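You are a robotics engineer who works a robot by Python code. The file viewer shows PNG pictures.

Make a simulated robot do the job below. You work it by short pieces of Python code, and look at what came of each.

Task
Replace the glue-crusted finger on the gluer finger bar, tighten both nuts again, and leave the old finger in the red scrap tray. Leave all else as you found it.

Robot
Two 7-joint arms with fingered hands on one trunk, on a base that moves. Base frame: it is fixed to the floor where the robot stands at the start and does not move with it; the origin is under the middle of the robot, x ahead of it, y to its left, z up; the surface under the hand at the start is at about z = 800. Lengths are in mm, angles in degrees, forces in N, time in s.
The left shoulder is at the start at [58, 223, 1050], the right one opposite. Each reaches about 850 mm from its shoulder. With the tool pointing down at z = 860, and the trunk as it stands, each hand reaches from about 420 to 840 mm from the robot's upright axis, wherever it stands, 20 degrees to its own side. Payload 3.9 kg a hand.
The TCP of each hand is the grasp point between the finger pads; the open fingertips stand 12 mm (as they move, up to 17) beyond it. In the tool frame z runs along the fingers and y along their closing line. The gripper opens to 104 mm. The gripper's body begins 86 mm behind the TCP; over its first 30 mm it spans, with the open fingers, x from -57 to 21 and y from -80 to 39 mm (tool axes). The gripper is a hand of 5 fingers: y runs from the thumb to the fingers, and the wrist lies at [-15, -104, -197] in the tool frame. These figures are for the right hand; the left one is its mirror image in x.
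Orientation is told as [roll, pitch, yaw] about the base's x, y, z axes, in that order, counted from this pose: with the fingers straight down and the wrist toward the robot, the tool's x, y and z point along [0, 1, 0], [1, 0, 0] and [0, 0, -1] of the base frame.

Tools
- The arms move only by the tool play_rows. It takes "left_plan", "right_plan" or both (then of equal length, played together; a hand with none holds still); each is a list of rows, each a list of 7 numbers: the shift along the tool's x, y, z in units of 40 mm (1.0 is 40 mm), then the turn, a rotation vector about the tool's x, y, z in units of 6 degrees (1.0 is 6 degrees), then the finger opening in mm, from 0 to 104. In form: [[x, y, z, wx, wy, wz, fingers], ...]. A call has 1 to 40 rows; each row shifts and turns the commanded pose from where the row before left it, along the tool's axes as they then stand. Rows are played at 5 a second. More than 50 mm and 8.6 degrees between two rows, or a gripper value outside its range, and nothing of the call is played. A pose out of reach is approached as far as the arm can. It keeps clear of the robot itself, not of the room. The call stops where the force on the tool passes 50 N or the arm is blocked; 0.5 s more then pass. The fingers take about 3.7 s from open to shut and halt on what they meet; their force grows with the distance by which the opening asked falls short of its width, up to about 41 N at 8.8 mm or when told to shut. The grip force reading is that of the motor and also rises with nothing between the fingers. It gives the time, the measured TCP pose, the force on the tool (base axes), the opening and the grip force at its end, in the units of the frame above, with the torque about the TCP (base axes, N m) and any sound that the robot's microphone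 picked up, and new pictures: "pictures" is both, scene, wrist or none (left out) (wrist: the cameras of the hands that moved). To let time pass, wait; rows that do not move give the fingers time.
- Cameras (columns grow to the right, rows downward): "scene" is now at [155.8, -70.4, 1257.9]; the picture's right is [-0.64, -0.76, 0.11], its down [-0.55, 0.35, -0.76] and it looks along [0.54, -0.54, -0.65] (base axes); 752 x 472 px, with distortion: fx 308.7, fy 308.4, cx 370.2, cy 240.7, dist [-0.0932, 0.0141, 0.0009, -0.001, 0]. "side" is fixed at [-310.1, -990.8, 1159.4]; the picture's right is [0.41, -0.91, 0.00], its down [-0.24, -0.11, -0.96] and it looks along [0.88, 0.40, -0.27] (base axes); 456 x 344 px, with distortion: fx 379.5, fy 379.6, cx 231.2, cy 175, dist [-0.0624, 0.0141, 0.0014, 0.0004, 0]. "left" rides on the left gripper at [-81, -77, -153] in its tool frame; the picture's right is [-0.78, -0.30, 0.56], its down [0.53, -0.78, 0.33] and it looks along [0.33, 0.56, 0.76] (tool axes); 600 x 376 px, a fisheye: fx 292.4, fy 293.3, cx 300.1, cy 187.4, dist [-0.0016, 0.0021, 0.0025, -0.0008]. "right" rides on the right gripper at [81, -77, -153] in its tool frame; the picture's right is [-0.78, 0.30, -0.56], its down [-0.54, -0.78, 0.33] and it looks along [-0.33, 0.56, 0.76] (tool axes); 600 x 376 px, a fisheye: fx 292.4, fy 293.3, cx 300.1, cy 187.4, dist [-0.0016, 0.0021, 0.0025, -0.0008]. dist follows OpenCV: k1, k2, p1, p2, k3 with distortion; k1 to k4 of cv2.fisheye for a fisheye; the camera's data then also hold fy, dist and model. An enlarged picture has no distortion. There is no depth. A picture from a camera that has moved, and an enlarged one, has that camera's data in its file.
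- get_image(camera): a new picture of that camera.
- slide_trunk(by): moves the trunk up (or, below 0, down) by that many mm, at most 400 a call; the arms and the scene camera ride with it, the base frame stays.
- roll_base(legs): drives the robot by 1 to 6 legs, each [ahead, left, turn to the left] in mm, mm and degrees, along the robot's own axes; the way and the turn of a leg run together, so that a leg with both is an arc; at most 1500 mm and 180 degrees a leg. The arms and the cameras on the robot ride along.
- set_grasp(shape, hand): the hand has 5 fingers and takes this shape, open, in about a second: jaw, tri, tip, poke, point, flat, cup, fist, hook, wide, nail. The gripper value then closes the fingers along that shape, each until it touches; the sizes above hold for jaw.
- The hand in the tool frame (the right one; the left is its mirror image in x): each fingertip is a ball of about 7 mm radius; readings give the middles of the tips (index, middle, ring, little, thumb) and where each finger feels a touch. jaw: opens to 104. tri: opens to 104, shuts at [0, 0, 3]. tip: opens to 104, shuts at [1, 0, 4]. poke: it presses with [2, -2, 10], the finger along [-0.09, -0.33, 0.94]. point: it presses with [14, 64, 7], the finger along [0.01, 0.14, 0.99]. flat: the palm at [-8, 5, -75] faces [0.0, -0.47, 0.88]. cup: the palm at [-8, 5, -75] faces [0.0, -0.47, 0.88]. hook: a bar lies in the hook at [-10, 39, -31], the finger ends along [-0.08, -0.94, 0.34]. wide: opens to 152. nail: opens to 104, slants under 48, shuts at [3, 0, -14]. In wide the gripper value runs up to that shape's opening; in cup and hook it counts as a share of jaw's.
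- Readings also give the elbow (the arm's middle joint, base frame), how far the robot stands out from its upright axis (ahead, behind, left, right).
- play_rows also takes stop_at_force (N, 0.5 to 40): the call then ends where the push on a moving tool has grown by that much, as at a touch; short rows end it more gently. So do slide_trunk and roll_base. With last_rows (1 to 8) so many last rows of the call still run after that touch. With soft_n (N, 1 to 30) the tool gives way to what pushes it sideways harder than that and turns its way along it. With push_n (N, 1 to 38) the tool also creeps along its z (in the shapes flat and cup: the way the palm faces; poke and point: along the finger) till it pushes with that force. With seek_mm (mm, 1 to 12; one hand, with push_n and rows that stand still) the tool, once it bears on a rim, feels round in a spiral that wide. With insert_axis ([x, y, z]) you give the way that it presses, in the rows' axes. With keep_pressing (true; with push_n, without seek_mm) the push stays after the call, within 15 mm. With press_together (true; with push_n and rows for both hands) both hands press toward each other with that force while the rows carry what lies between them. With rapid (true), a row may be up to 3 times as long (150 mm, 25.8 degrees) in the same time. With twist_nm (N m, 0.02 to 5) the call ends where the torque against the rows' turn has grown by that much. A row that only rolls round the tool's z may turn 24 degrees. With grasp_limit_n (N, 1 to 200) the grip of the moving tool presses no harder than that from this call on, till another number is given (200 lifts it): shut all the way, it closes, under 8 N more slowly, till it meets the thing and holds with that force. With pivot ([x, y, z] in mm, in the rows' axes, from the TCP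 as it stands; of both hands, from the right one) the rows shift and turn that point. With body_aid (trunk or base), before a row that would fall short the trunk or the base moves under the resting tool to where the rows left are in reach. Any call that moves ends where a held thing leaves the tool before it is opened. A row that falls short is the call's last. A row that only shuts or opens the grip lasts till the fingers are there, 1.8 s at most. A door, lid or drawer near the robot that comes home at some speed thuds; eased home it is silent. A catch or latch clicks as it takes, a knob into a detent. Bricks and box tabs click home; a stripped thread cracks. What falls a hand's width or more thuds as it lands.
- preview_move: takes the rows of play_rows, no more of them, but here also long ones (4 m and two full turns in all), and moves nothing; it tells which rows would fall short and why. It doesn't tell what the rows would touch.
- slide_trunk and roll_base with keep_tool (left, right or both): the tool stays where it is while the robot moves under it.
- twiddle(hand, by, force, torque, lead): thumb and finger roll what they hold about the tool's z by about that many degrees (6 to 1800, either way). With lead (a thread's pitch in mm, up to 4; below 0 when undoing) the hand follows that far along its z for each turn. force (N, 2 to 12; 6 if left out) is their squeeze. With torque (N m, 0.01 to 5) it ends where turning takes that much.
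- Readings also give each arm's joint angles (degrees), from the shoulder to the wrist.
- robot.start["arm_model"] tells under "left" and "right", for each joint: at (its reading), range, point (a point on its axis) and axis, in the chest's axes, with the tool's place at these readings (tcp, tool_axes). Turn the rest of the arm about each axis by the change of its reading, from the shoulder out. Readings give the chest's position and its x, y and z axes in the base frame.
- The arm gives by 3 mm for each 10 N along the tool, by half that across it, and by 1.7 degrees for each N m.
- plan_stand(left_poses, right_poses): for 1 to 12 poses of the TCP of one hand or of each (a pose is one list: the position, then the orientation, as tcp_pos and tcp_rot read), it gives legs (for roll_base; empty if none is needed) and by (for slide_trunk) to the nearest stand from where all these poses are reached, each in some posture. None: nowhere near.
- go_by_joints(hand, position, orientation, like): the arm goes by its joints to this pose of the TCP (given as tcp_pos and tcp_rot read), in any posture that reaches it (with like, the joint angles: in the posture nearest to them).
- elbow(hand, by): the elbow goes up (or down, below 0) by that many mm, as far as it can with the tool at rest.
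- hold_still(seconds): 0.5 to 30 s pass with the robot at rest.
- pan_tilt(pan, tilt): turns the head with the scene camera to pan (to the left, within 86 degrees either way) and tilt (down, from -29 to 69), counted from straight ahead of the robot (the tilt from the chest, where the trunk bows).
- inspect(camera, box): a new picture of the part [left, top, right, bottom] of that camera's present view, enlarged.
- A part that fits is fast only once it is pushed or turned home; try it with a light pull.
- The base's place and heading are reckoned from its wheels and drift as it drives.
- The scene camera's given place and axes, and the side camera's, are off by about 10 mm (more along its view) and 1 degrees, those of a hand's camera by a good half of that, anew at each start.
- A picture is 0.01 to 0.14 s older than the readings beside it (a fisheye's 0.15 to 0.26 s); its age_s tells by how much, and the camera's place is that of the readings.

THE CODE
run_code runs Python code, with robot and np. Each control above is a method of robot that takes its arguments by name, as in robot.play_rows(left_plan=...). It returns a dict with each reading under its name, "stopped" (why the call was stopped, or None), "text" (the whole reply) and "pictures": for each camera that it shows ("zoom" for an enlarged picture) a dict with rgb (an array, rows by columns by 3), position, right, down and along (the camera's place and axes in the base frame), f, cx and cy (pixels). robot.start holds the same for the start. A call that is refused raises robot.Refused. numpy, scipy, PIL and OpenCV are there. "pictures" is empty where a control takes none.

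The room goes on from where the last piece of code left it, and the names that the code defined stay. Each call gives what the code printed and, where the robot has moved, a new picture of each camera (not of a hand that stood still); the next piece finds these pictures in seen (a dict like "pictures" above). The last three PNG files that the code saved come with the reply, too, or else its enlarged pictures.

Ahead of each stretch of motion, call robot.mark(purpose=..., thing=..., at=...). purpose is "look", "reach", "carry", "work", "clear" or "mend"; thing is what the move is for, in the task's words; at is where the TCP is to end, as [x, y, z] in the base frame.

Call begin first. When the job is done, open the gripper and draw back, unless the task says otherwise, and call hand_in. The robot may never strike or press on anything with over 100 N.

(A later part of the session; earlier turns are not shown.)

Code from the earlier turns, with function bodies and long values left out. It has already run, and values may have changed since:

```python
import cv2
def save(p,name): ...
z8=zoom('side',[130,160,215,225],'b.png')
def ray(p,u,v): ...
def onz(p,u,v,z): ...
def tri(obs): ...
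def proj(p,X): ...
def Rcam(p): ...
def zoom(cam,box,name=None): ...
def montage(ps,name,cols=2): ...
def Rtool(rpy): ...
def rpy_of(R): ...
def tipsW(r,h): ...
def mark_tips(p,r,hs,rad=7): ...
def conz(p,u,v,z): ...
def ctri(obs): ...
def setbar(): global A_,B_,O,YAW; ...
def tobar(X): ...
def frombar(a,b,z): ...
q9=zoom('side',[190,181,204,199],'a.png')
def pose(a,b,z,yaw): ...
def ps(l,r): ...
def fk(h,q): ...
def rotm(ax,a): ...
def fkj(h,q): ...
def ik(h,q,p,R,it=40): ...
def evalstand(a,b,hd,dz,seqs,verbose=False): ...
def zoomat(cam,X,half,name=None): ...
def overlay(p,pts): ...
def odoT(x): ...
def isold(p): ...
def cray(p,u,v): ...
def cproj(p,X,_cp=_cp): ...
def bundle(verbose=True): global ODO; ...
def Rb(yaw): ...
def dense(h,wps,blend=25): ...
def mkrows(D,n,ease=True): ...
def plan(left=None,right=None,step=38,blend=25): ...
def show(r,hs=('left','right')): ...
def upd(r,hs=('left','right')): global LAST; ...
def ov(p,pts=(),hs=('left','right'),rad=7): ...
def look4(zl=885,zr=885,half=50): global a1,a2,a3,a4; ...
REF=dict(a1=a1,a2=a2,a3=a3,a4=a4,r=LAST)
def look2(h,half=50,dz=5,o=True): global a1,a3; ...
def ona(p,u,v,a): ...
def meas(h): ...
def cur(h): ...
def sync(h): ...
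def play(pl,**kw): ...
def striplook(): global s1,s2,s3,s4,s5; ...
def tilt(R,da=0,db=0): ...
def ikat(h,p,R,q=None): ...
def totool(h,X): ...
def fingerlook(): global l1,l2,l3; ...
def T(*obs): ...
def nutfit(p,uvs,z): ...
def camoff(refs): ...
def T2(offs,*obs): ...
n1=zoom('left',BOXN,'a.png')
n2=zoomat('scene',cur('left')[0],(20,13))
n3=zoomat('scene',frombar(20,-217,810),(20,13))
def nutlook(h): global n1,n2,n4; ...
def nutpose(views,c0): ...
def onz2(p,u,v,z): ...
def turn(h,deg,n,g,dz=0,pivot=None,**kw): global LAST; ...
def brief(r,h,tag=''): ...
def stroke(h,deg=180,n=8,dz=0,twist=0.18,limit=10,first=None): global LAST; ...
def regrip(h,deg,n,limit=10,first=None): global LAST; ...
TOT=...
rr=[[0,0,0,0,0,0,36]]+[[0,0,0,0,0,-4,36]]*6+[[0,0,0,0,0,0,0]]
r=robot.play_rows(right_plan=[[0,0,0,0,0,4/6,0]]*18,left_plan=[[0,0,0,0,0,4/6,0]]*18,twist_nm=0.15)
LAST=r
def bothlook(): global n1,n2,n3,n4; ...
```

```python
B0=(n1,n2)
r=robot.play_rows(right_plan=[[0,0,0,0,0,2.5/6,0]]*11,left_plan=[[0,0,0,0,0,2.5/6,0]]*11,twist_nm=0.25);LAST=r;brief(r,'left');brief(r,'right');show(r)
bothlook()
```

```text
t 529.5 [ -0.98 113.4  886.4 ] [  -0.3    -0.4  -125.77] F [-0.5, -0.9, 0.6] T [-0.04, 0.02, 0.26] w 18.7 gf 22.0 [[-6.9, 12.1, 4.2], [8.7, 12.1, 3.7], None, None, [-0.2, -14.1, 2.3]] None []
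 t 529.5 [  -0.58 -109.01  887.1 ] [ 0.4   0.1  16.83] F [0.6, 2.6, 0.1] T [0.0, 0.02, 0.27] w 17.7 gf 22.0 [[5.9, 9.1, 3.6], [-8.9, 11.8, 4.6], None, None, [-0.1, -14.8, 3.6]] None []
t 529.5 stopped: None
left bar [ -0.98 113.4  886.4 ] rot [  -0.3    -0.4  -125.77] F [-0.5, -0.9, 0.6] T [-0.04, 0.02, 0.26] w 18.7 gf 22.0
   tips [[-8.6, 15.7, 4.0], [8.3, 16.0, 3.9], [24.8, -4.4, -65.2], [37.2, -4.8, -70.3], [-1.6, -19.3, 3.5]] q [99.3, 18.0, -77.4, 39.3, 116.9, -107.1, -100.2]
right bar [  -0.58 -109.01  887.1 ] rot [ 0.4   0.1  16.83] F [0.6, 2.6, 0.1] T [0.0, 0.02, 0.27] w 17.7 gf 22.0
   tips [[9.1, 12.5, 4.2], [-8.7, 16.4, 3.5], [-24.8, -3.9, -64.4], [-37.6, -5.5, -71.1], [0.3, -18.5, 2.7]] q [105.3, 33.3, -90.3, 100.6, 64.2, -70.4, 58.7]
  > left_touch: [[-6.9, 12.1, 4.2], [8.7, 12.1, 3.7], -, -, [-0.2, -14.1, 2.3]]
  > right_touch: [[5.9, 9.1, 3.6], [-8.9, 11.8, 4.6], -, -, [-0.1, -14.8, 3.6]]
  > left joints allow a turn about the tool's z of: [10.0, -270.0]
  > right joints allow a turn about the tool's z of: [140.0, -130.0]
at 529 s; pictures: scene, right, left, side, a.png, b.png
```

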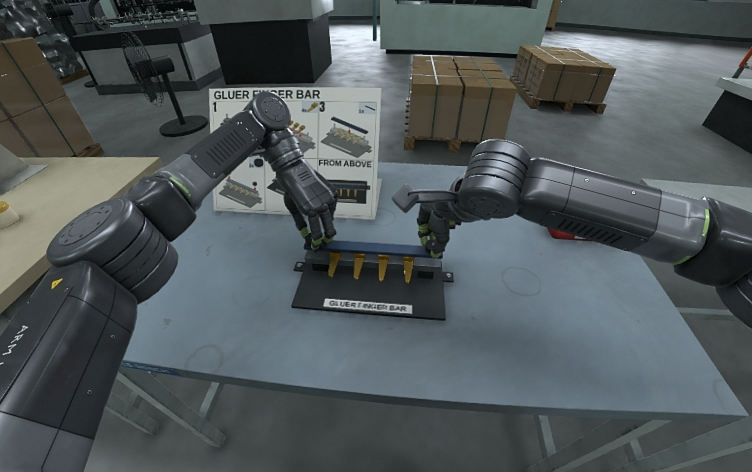

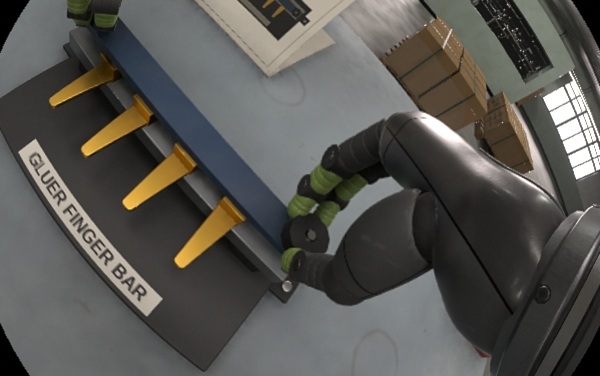

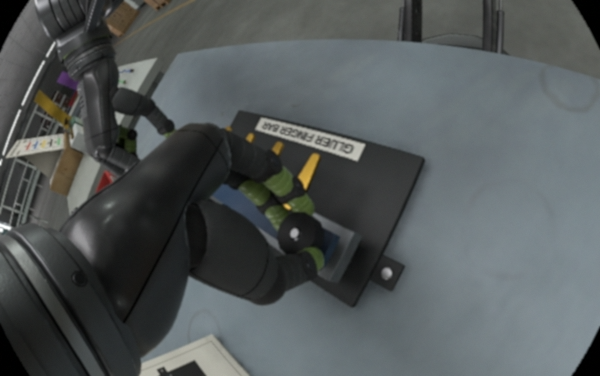

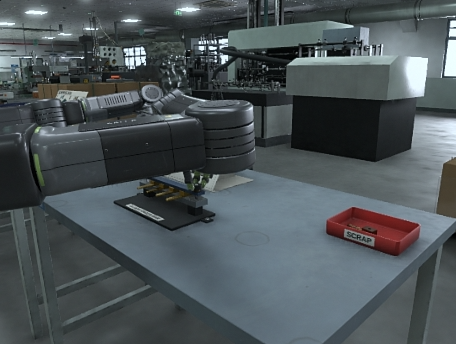

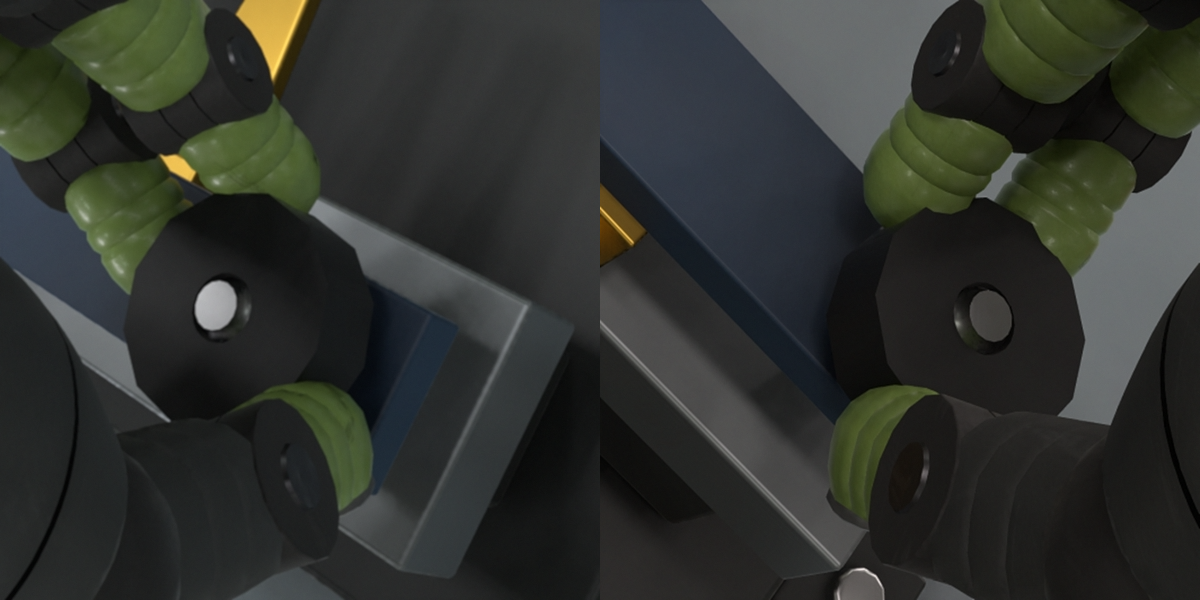

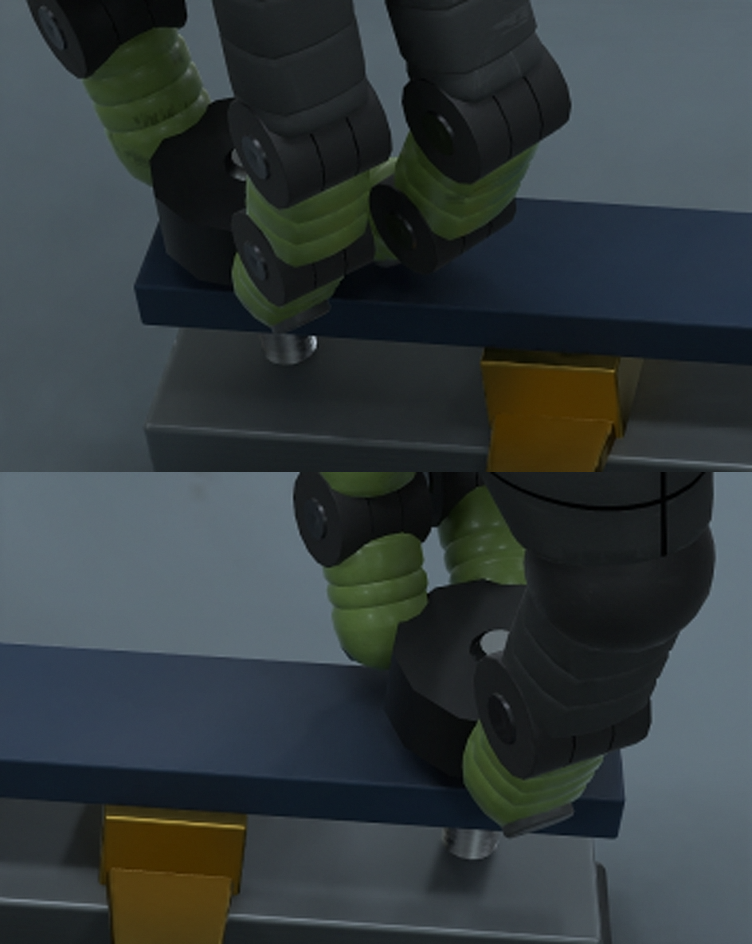

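```python
from scipy import ndimage as ndi
def fitnut(p,b,uv_nut,uv_stud,name=None):
    g=ndi.gaussian_filter(p['rgb'].astype(float).mean(2),1.0)
    gy,gx=np.gradient(np.log(g+8))
    o=cray(p,300,300)[0]
    c=tobar(conz(p,*uv_nut,887.6))
    src=np.array([[-20,-20],[20,-20],[20,20],[-20,20]],np.float32)
    Hm=cv2.getPerspectiveTransform(src,np.array([cproj(p,frombar(c[0]+x,c[1]+y,887.6)) for x,y in src],np.float32))
    def tr(P): return cv2.perspectiveTransform(P[None].astype(np.float64),Hm)[0]
    def score(x):
        k=np.radians(x[2]+30*np.arange(13));V=tr(np.c_[x[0]+x[3]*np.cos(k),x[1]+x[3]*np.sin(k)]);s=0
        for i in range(12):
            t=np.linspace(.1,.9,20)[:,None];Q=V[i]*(1-t)+V[i+1]*t;d=V[i+1]-V[i];n=np.array([d[1],-d[0]])/np.linalg.norm(d)
            s+=np.sqrt(abs((ndi.map_coordinates(gx,Q.T[::-1],order=1)*n[0]+ndi.map_coordinates(gy,Q.T[::-1],order=1)*n[1]).mean()))
        return -s
    from scipy.optimize import minimize
    cands=sorted([(score([dx,dy,a,rr]),dx,dy,a,rr) for dx in (-.25,0,.25) for dy in (-.25,0,.25) for a in range(0,30,3) for rr in (14.8,15,15.2)])[:3]
    best=min((minimize(score,cc[1:],method='Nelder-Mead',options={'initial_simplex':np.array(cc[1:])+np.vstack([np.zeros(4),np.diag([.1,.1,1.5,.1])])}) for cc in cands),key=lambda s:s.fun).x
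    s0=cv2.perspectiveTransform(np.array([[uv_stud]],float),np.linalg.inv(Hm))[0,0]
    k=np.linspace(0,2*np.pi,72,endpoint=False)
    def sc2(x):
        Q=tr(np.c_[x[0]+x[2]*np.cos(k),x[1]+x[2]*np.sin(k)]);n=Q-Q.mean(0);n/=np.linalg.norm(n,axis=1)[:,None]
        v=ndi.map_coordinates(gx,Q.T[::-1],order=1)*n[:,0]+ndi.map_coordinates(gy,Q.T[::-1],order=1)*n[:,1];return (np.sign(v)*np.sqrt(abs(v))).mean()
    st=minimize(sc2,[*s0,3.0],method='Nelder-Mead',options={'initial_simplex':np.array([*s0,3.0])+np.vstack([np.zeros(3),np.eye(3)*.1])}).x
    v=tobar(o)-c;hz=-v[:2]/v[2];d=st[:2]-best[:2]
    a=p['rgb'].copy();kk=np.radians(best[2]+30*np.arange(12))
    for q in list(tr(np.c_[best[0]+best[3]*np.cos(kk),best[1]+best[3]*np.sin(kk)]))+list(tr(np.c_[st[0]+st[2]*np.cos(k[::6]),st[1]+st[2]*np.sin(k[::6])])): cv2.circle(a,tuple(np.round(q).astype(int)),1,(255,0,0),-1)
    print(name,'protrusion %.3f'%(d@hz/(hz@hz)),'cross %.3f'%((d[0]*hz[1]-d[1]*hz[0])/np.linalg.norm(hz)),'angle %.1f'%(best[2]%30),'r',best[3].round(2),st[2].round(2))
    return {'rgb':a}
ims=[fitnut(REF['a1'],112,(264,283),(255,281),'L0'),fitnut(B0[0],112,(223,311),(215,308),'L.11'),fitnut(n1,112,(223,307),(215,305),'L.26'),
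fitnut(REF['a2'],-112,(331,276),(338,274),'R0'),fitnut(B0[1],-112,(371,312),(378,309),'R.13'),fitnut(n2,-112,(383,318),(390,315),'R.27')]
montage(ims,'a.png',3)
```

```text
L0 protrusion 1.235 cross -0.005 angle 0.1 r 15.06 3.11
L.11 protrusion 1.347 cross -0.012 angle 25.1 r 14.98 3.11
L.26 protrusion 1.380 cross 0.045 angle 5.8 r 15.06 3.21
R0 protrusion 1.180 cross -0.020 angle 0.4 r 14.88 3.06
R.13 protrusion 1.327 cross 0.020 angle 23.2 r 14.85 3.06
R.27 protrusion 1.370 cross 0.004 angle 4.6 r 14.84 3.05
at 529 s; pictures: a.png
```

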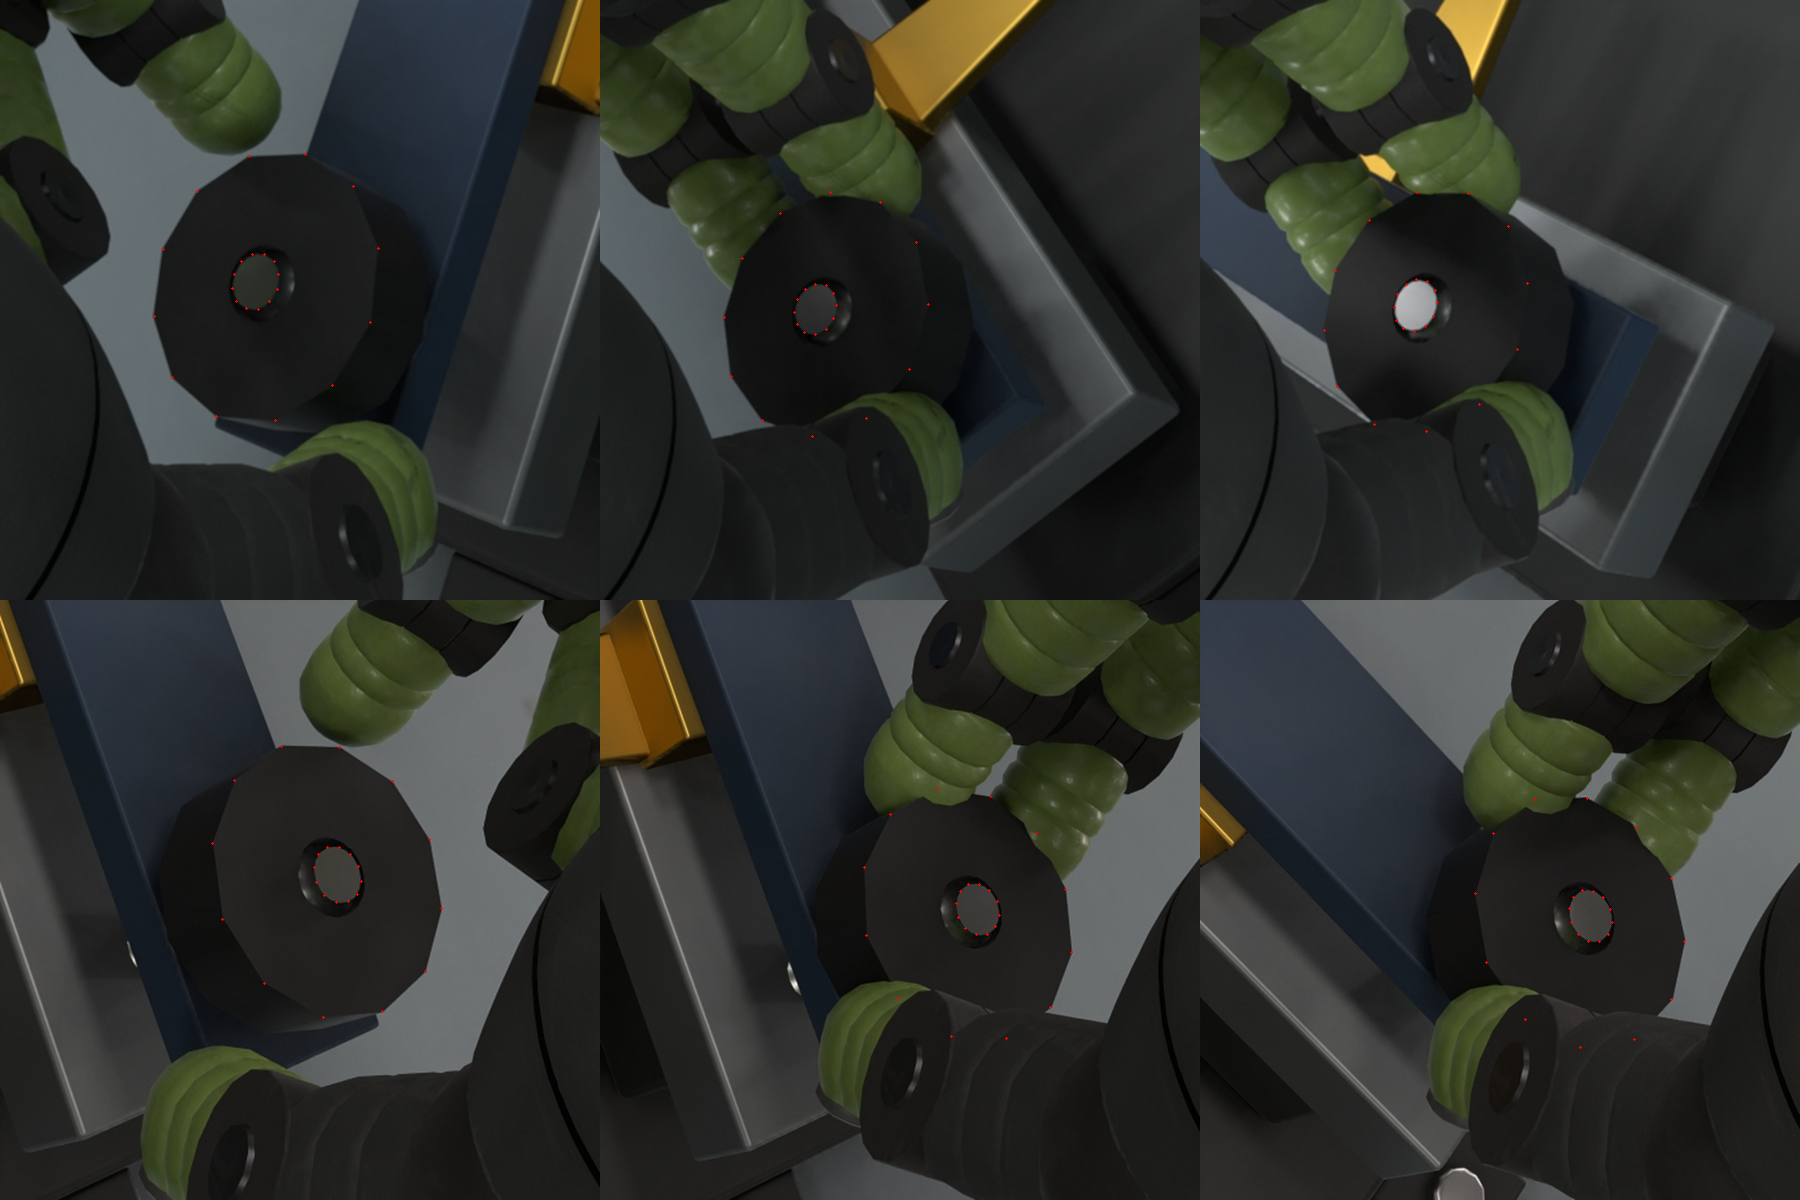

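```python
robot.mark(purpose='work',thing='left nut',at=list(map(float,frombar(0,112,886))))
regrip('left',90,4,limit=32)
r=turn('left',45,12,0,twist_nm=0.48);brief(r,'left','turn')
robot.mark(purpose='work',thing='right nut',at=list(map(float,frombar(0,-112,886))))
r=turn('right',33,11,0,twist_nm=0.22,grasp_limit_n=32);brief(r,'right','turn');show(r)
bothlook()
```

```text
back t 533.2 [ -0.52 111.65 884.8 ] [ -0.1    0.   -36.17] F [0.1, -0.7, -0.1] T [0.0, -0.03, 0.07] w 18.8 gf 24.9 [[-7.7, 11.8, 4.5], [7.5, 12.8, 4.8], None, None, [0.5, -14.2, 2.4]] None []
turn t 537.9 [  0.54 112.8  884.5 ] [ -0.1   -0.1  -80.67] F [8.1, -1.0, 0.1] T [-0.09, -0.03, 0.4] w 17.8 gf 31.3 [[-5.4, 14.7, 4.0], [6.9, 11.2, 2.8], None, None, [-0.2, -12.2, 2.1]] None []
turn t 540.7 [  -0.57 -109.33  887.3 ] [ 0.2  -0.1  -7.07] F [1.1, 0.8, 0.5] T [0.01, -0.06, 0.41] w 15.2 gf 31.4 [[7.8, 11.1, 3.6], [-8.1, 13.4, 4.0], None, None, [-2.2, -12.8, 2.3]] stopped in row 9 (right hand): the torque grew by the amount asked; the commanded pose is now the measured one []
t 540.7 stopped: stopped in row 9 (right hand): the torque grew by the amount asked; the commanded pose is now the measured one
left bar [  0.15 112.98 884.5 ] rot [ -0.1   -0.3  -80.17] F [4.2, -0.4, -1.2] T [0.0, -0.02, 0.36] w 18.2 gf 31.7
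   tips [[-4.8, 19.1, 4.2], [9.9, 14.0, 2.3], [25.2, -4.1, -65.7], [36.6, -6.1, -70.8], [1.6, -17.0, 1.8]] q [97.8, 37.3, -79.7, 71.9, 114.1, -73.7, -51.1]
right bar [  -0.57 -109.33  887.3 ] rot [ 0.2  -0.1  -7.07] F [1.1, 0.8, 0.5] T [0.01, -0.06, 0.41] w 15.2 gf 31.4
   tips [[11.2, 13.4, 3.8], [-9.7, 16.9, 4.1], [-24.8, -3.9, -64.4], [-37.6, -5.5, -71.1], [-1.9, -17.8, 2.1]] q [105.6, 27.2, -90.9, 99.8, 58.4, -86.1, 83.9]
  > left_touch: [[-4.8, 15.3, 3.3], [7.6, 11.4, 2.6], -, -, [2.3, -13.8, 2.2]]
  > right_touch: [[7.8, 11.1, 3.6], [-8.1, 13.4, 4.0], -, -, [-2.2, -12.8, 2.3]]
  > right joints allow a turn about the tool's z of: [120.0, -160.0]
  > stopped in row 9 (right hand): the torque grew by the amount asked; the commanded pose is now the measured one
at 541 s; pictures: scene, right, left, side, a.png, b.png
```

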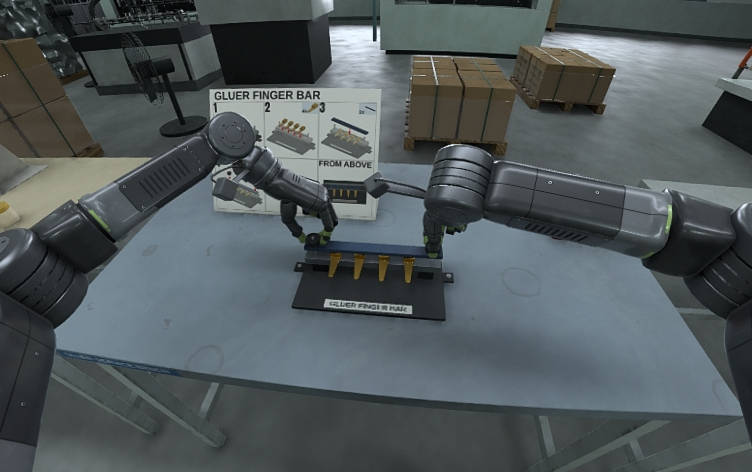

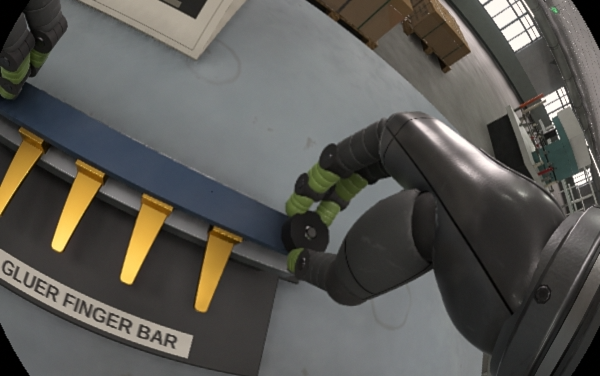

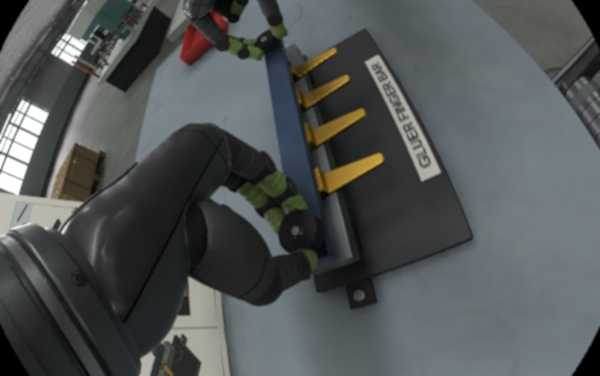

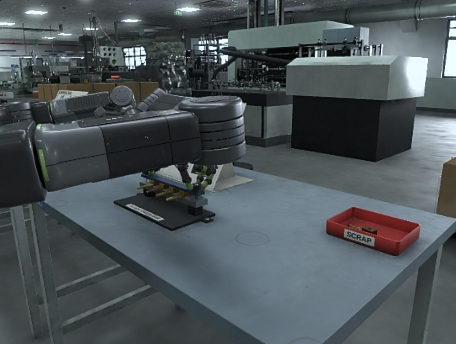

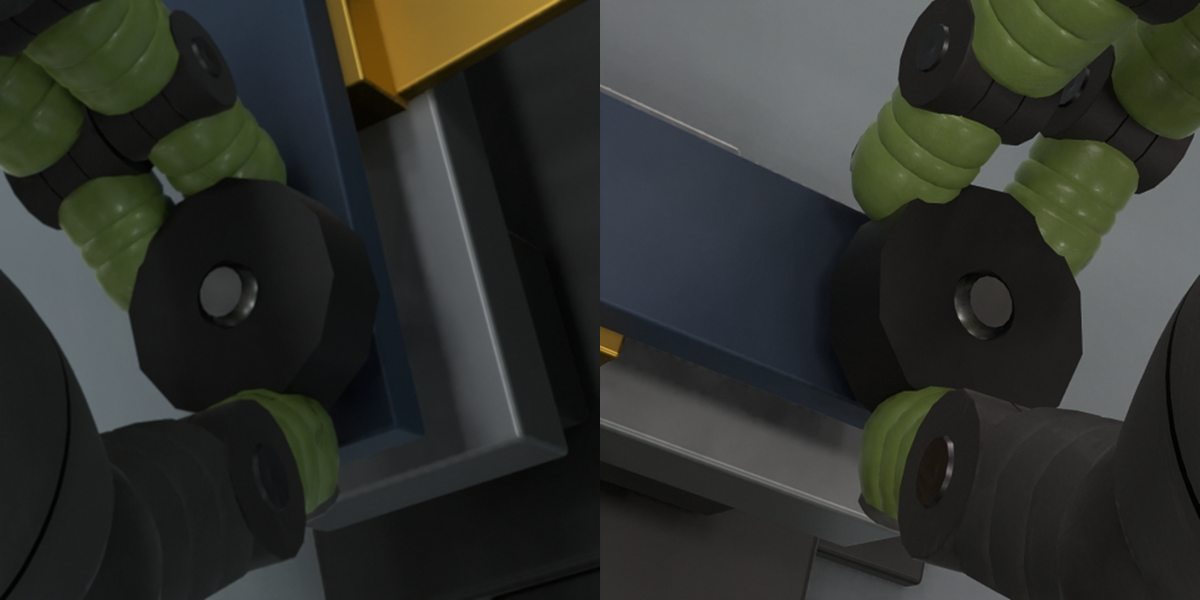

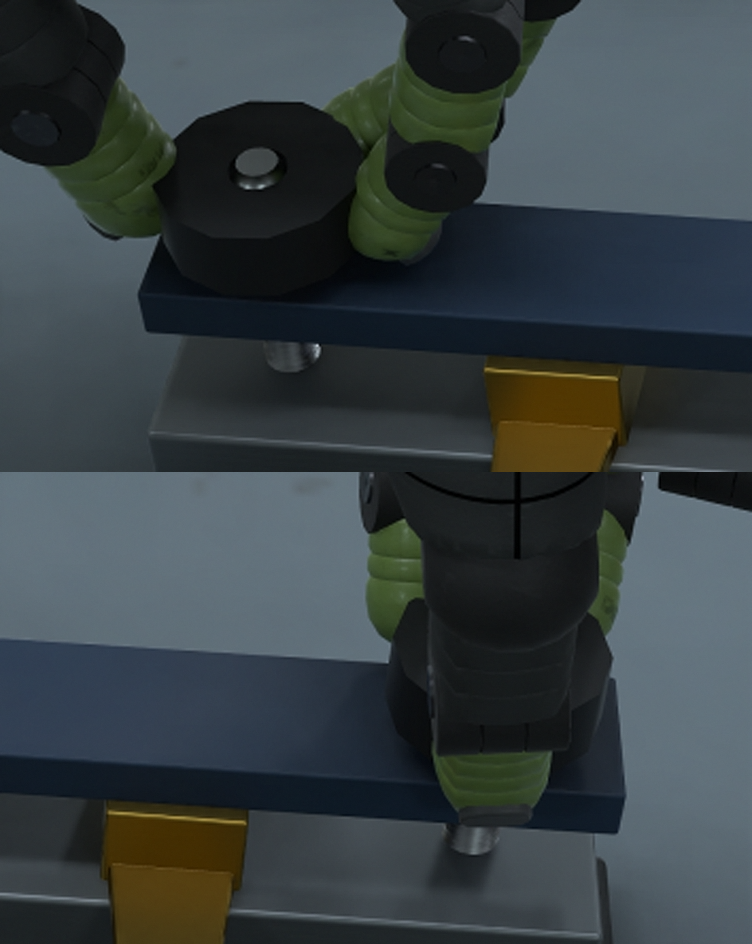

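```python
sync('left');sync('right')
robot.mark(purpose='clear',thing='both nuts',at=list(map(float,frombar(-70,-230,1000))))
r=play({'left_plan':[[0,0,0,0,0,0,42]],'right_plan':[[0,0,0,0,0,0,42]]})
assert r['left_grip_width']>34 and r['right_grip_width']>34
pl=plan(left=[(cur('left')[0]+[0,0,55],None,55),(frombar(-70,200,1000),Rb(-65),80)],right=[(cur('right')[0]+[0,0,55],None,55),(frombar(-70,-230,1000),Rb(0),80)],step=28)
t=robot.preview_move(**pl)['text'];print(t);assert 'every row' in t
r=play(pl)
g1=zoomat('scene',frombar(-15,0,860),(85,53),'a.png');g2=zoom('side',[130,160,215,225]);g3=zoom('side',[190,181,204,199]);montage([z8,g2,q9,g3],'b.png')
g4=zoomat('scene',frombar(200,-485,820),(55,35),'c.png')
```

```text
t 543.2 stopped: None
left bar [  0.39 112.64 884.7 ] rot [ -0.3   -0.2  -80.57] F [0.1, -0.8, -0.4] T [0.01, -0.01, -0.03] w 42.6 gf 0.1
   tips [[-8.2, 28.5, 3.6], [9.0, 28.1, 3.6], [25.5, -7.5, -54.8], [35.9, -8.0, -61.8], [-0.7, -29.3, 2.9]] q [97.8, 36.8, -79.6, 71.1, 114.3, -74.3, -52.0]
right bar [  -0.5  -109.51  887.3 ] rot [ 0.3   0.   -7.77] F [-0.5, -0.3, -0.5] T [-0.01, 0.0, 0.03] w 41.4 gf 0.1
   tips [[8.8, 28.2, 4.6], [-9.4, 28.3, 4.3], [-25.6, -6.6, -55.1], [-35.4, -7.6, -62.0], [0.0, -29.1, 3.2]] q [105.6, 26.9, -90.9, 99.3, 58.5, -86.5, 84.3]
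  > left_mean force: [0.99, -0.1, -0.68]
  > right_mean force: [0.53, 0.43, 0.07]
  > left joints allow a turn about the tool's z of: [60.0, -220.0]
  > right joints allow a turn about the tool's z of: [120.0, -160.0]
   cmd left [  0.15 112.98 884.5 ] [ -0.1   -0.3  -80.17]
   cmd right [  -0.57 -109.33  887.3 ] [ 0.2  -0.1  -7.07]
every row is in reach
left fingertips at the last pose, as now bent (base frame): [[527.0, -254.0, 996.0], [544.0, -253.0, 996.0], [558.0, -217.0, 1055.0], [569.0, -215.0, 1061.0], [532.0, -196.0, 997.0]]
right fingertips at the last pose, as now bent (base frame): [[405.0, -628.0, 995.0], [398.0, -644.0, 995.0], [360.0, -646.0, 1054.0], [355.0, -656.0, 1061.0], [349.0, -615.0, 996.0]]
t 545.5 stopped: None
left bar [-67.14 198.89 999.5 ] rot [  0.2   -0.1  -65.87] F [0.1, 0.6, -0.1] T [0.01, 0.01, -0.03] w 82.9 gf 0.1
   tips [[-9.2, 46.1, 4.2], [7.5, 46.8, 3.9], [25.5, -7.5, -54.8], [35.9, -8.0, -61.8], [0.2, -48.2, 2.9]] q [108.7, 55.3, -75.8, 88.0, 114.9, -80.3, -32.7]
right bar [ -71.99 -231.06  999.2 ] rot [ 0.3  -0.1  -0.47] F [0.7, -0.1, -0.9] T [-0.01, -0.03, 0.0] w 82.4 gf 0.0
   tips [[8.7, 46.3, 3.8], [-8.6, 46.8, 4.3], [-25.6, -6.6, -55.1], [-35.4, -7.6, -62.0], [0.3, -47.9, 3.0]] q [115.8, 51.1, -80.3, 116.7, 74.4, -91.5, 67.5]
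  > left joints allow a turn about the tool's z of: [80.0, -210.0]
  > right joints allow a turn about the tool's z of: [140.0, -200.0]
   cmd left [ -70.  200. 1000.] [  0.   0. -65.]
   cmd right [ -70. -230. 1000.] [0. 0. 0.]
at 546 s; pictures: scene, right, left, side, a.png, b.png, c.png
```

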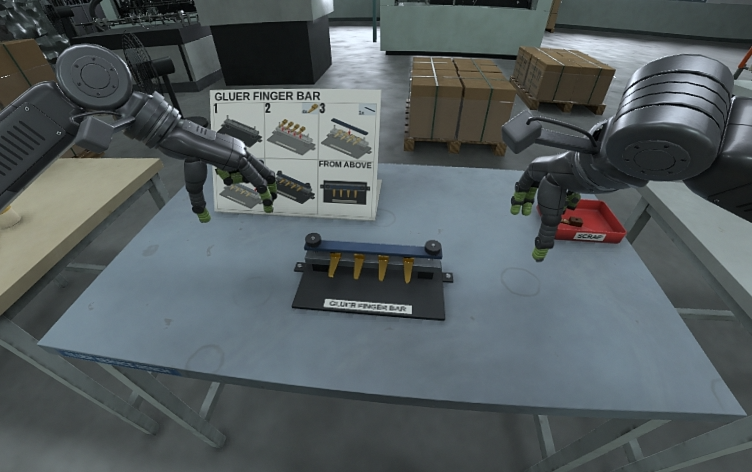

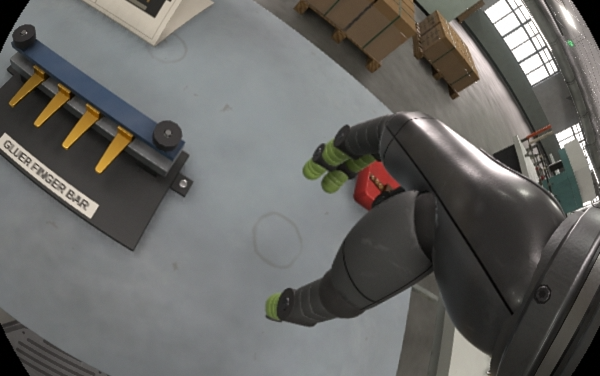

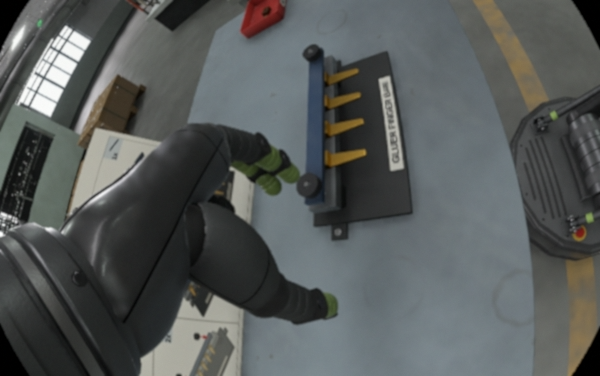

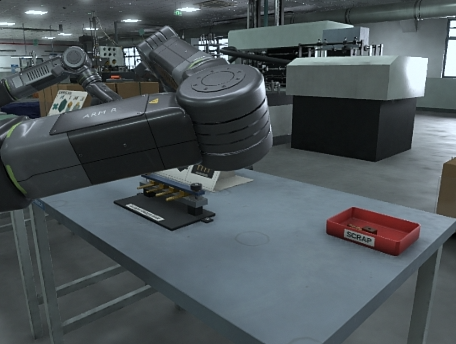

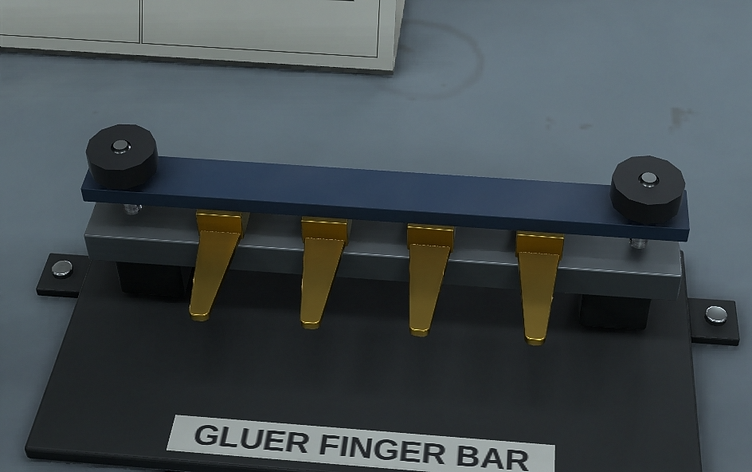

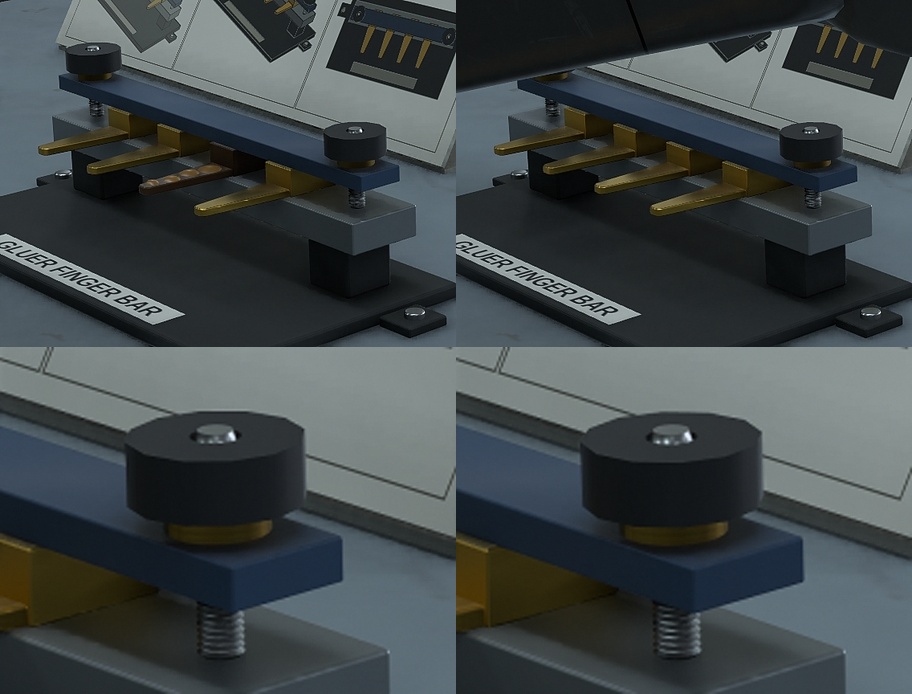

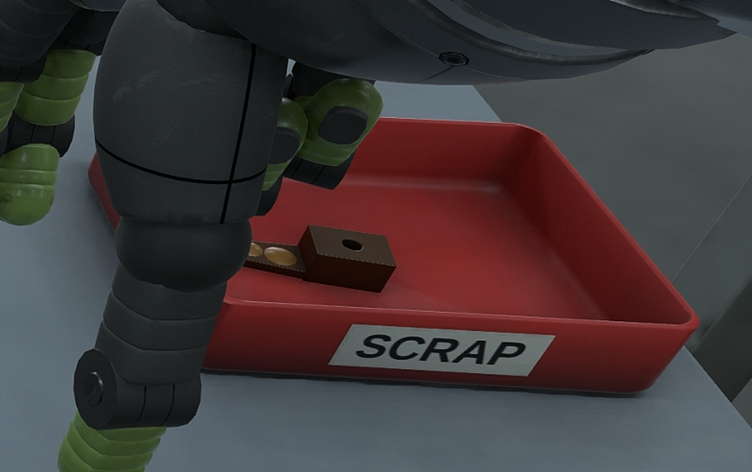

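Request:
hand_in()

```text
Handed in.
```

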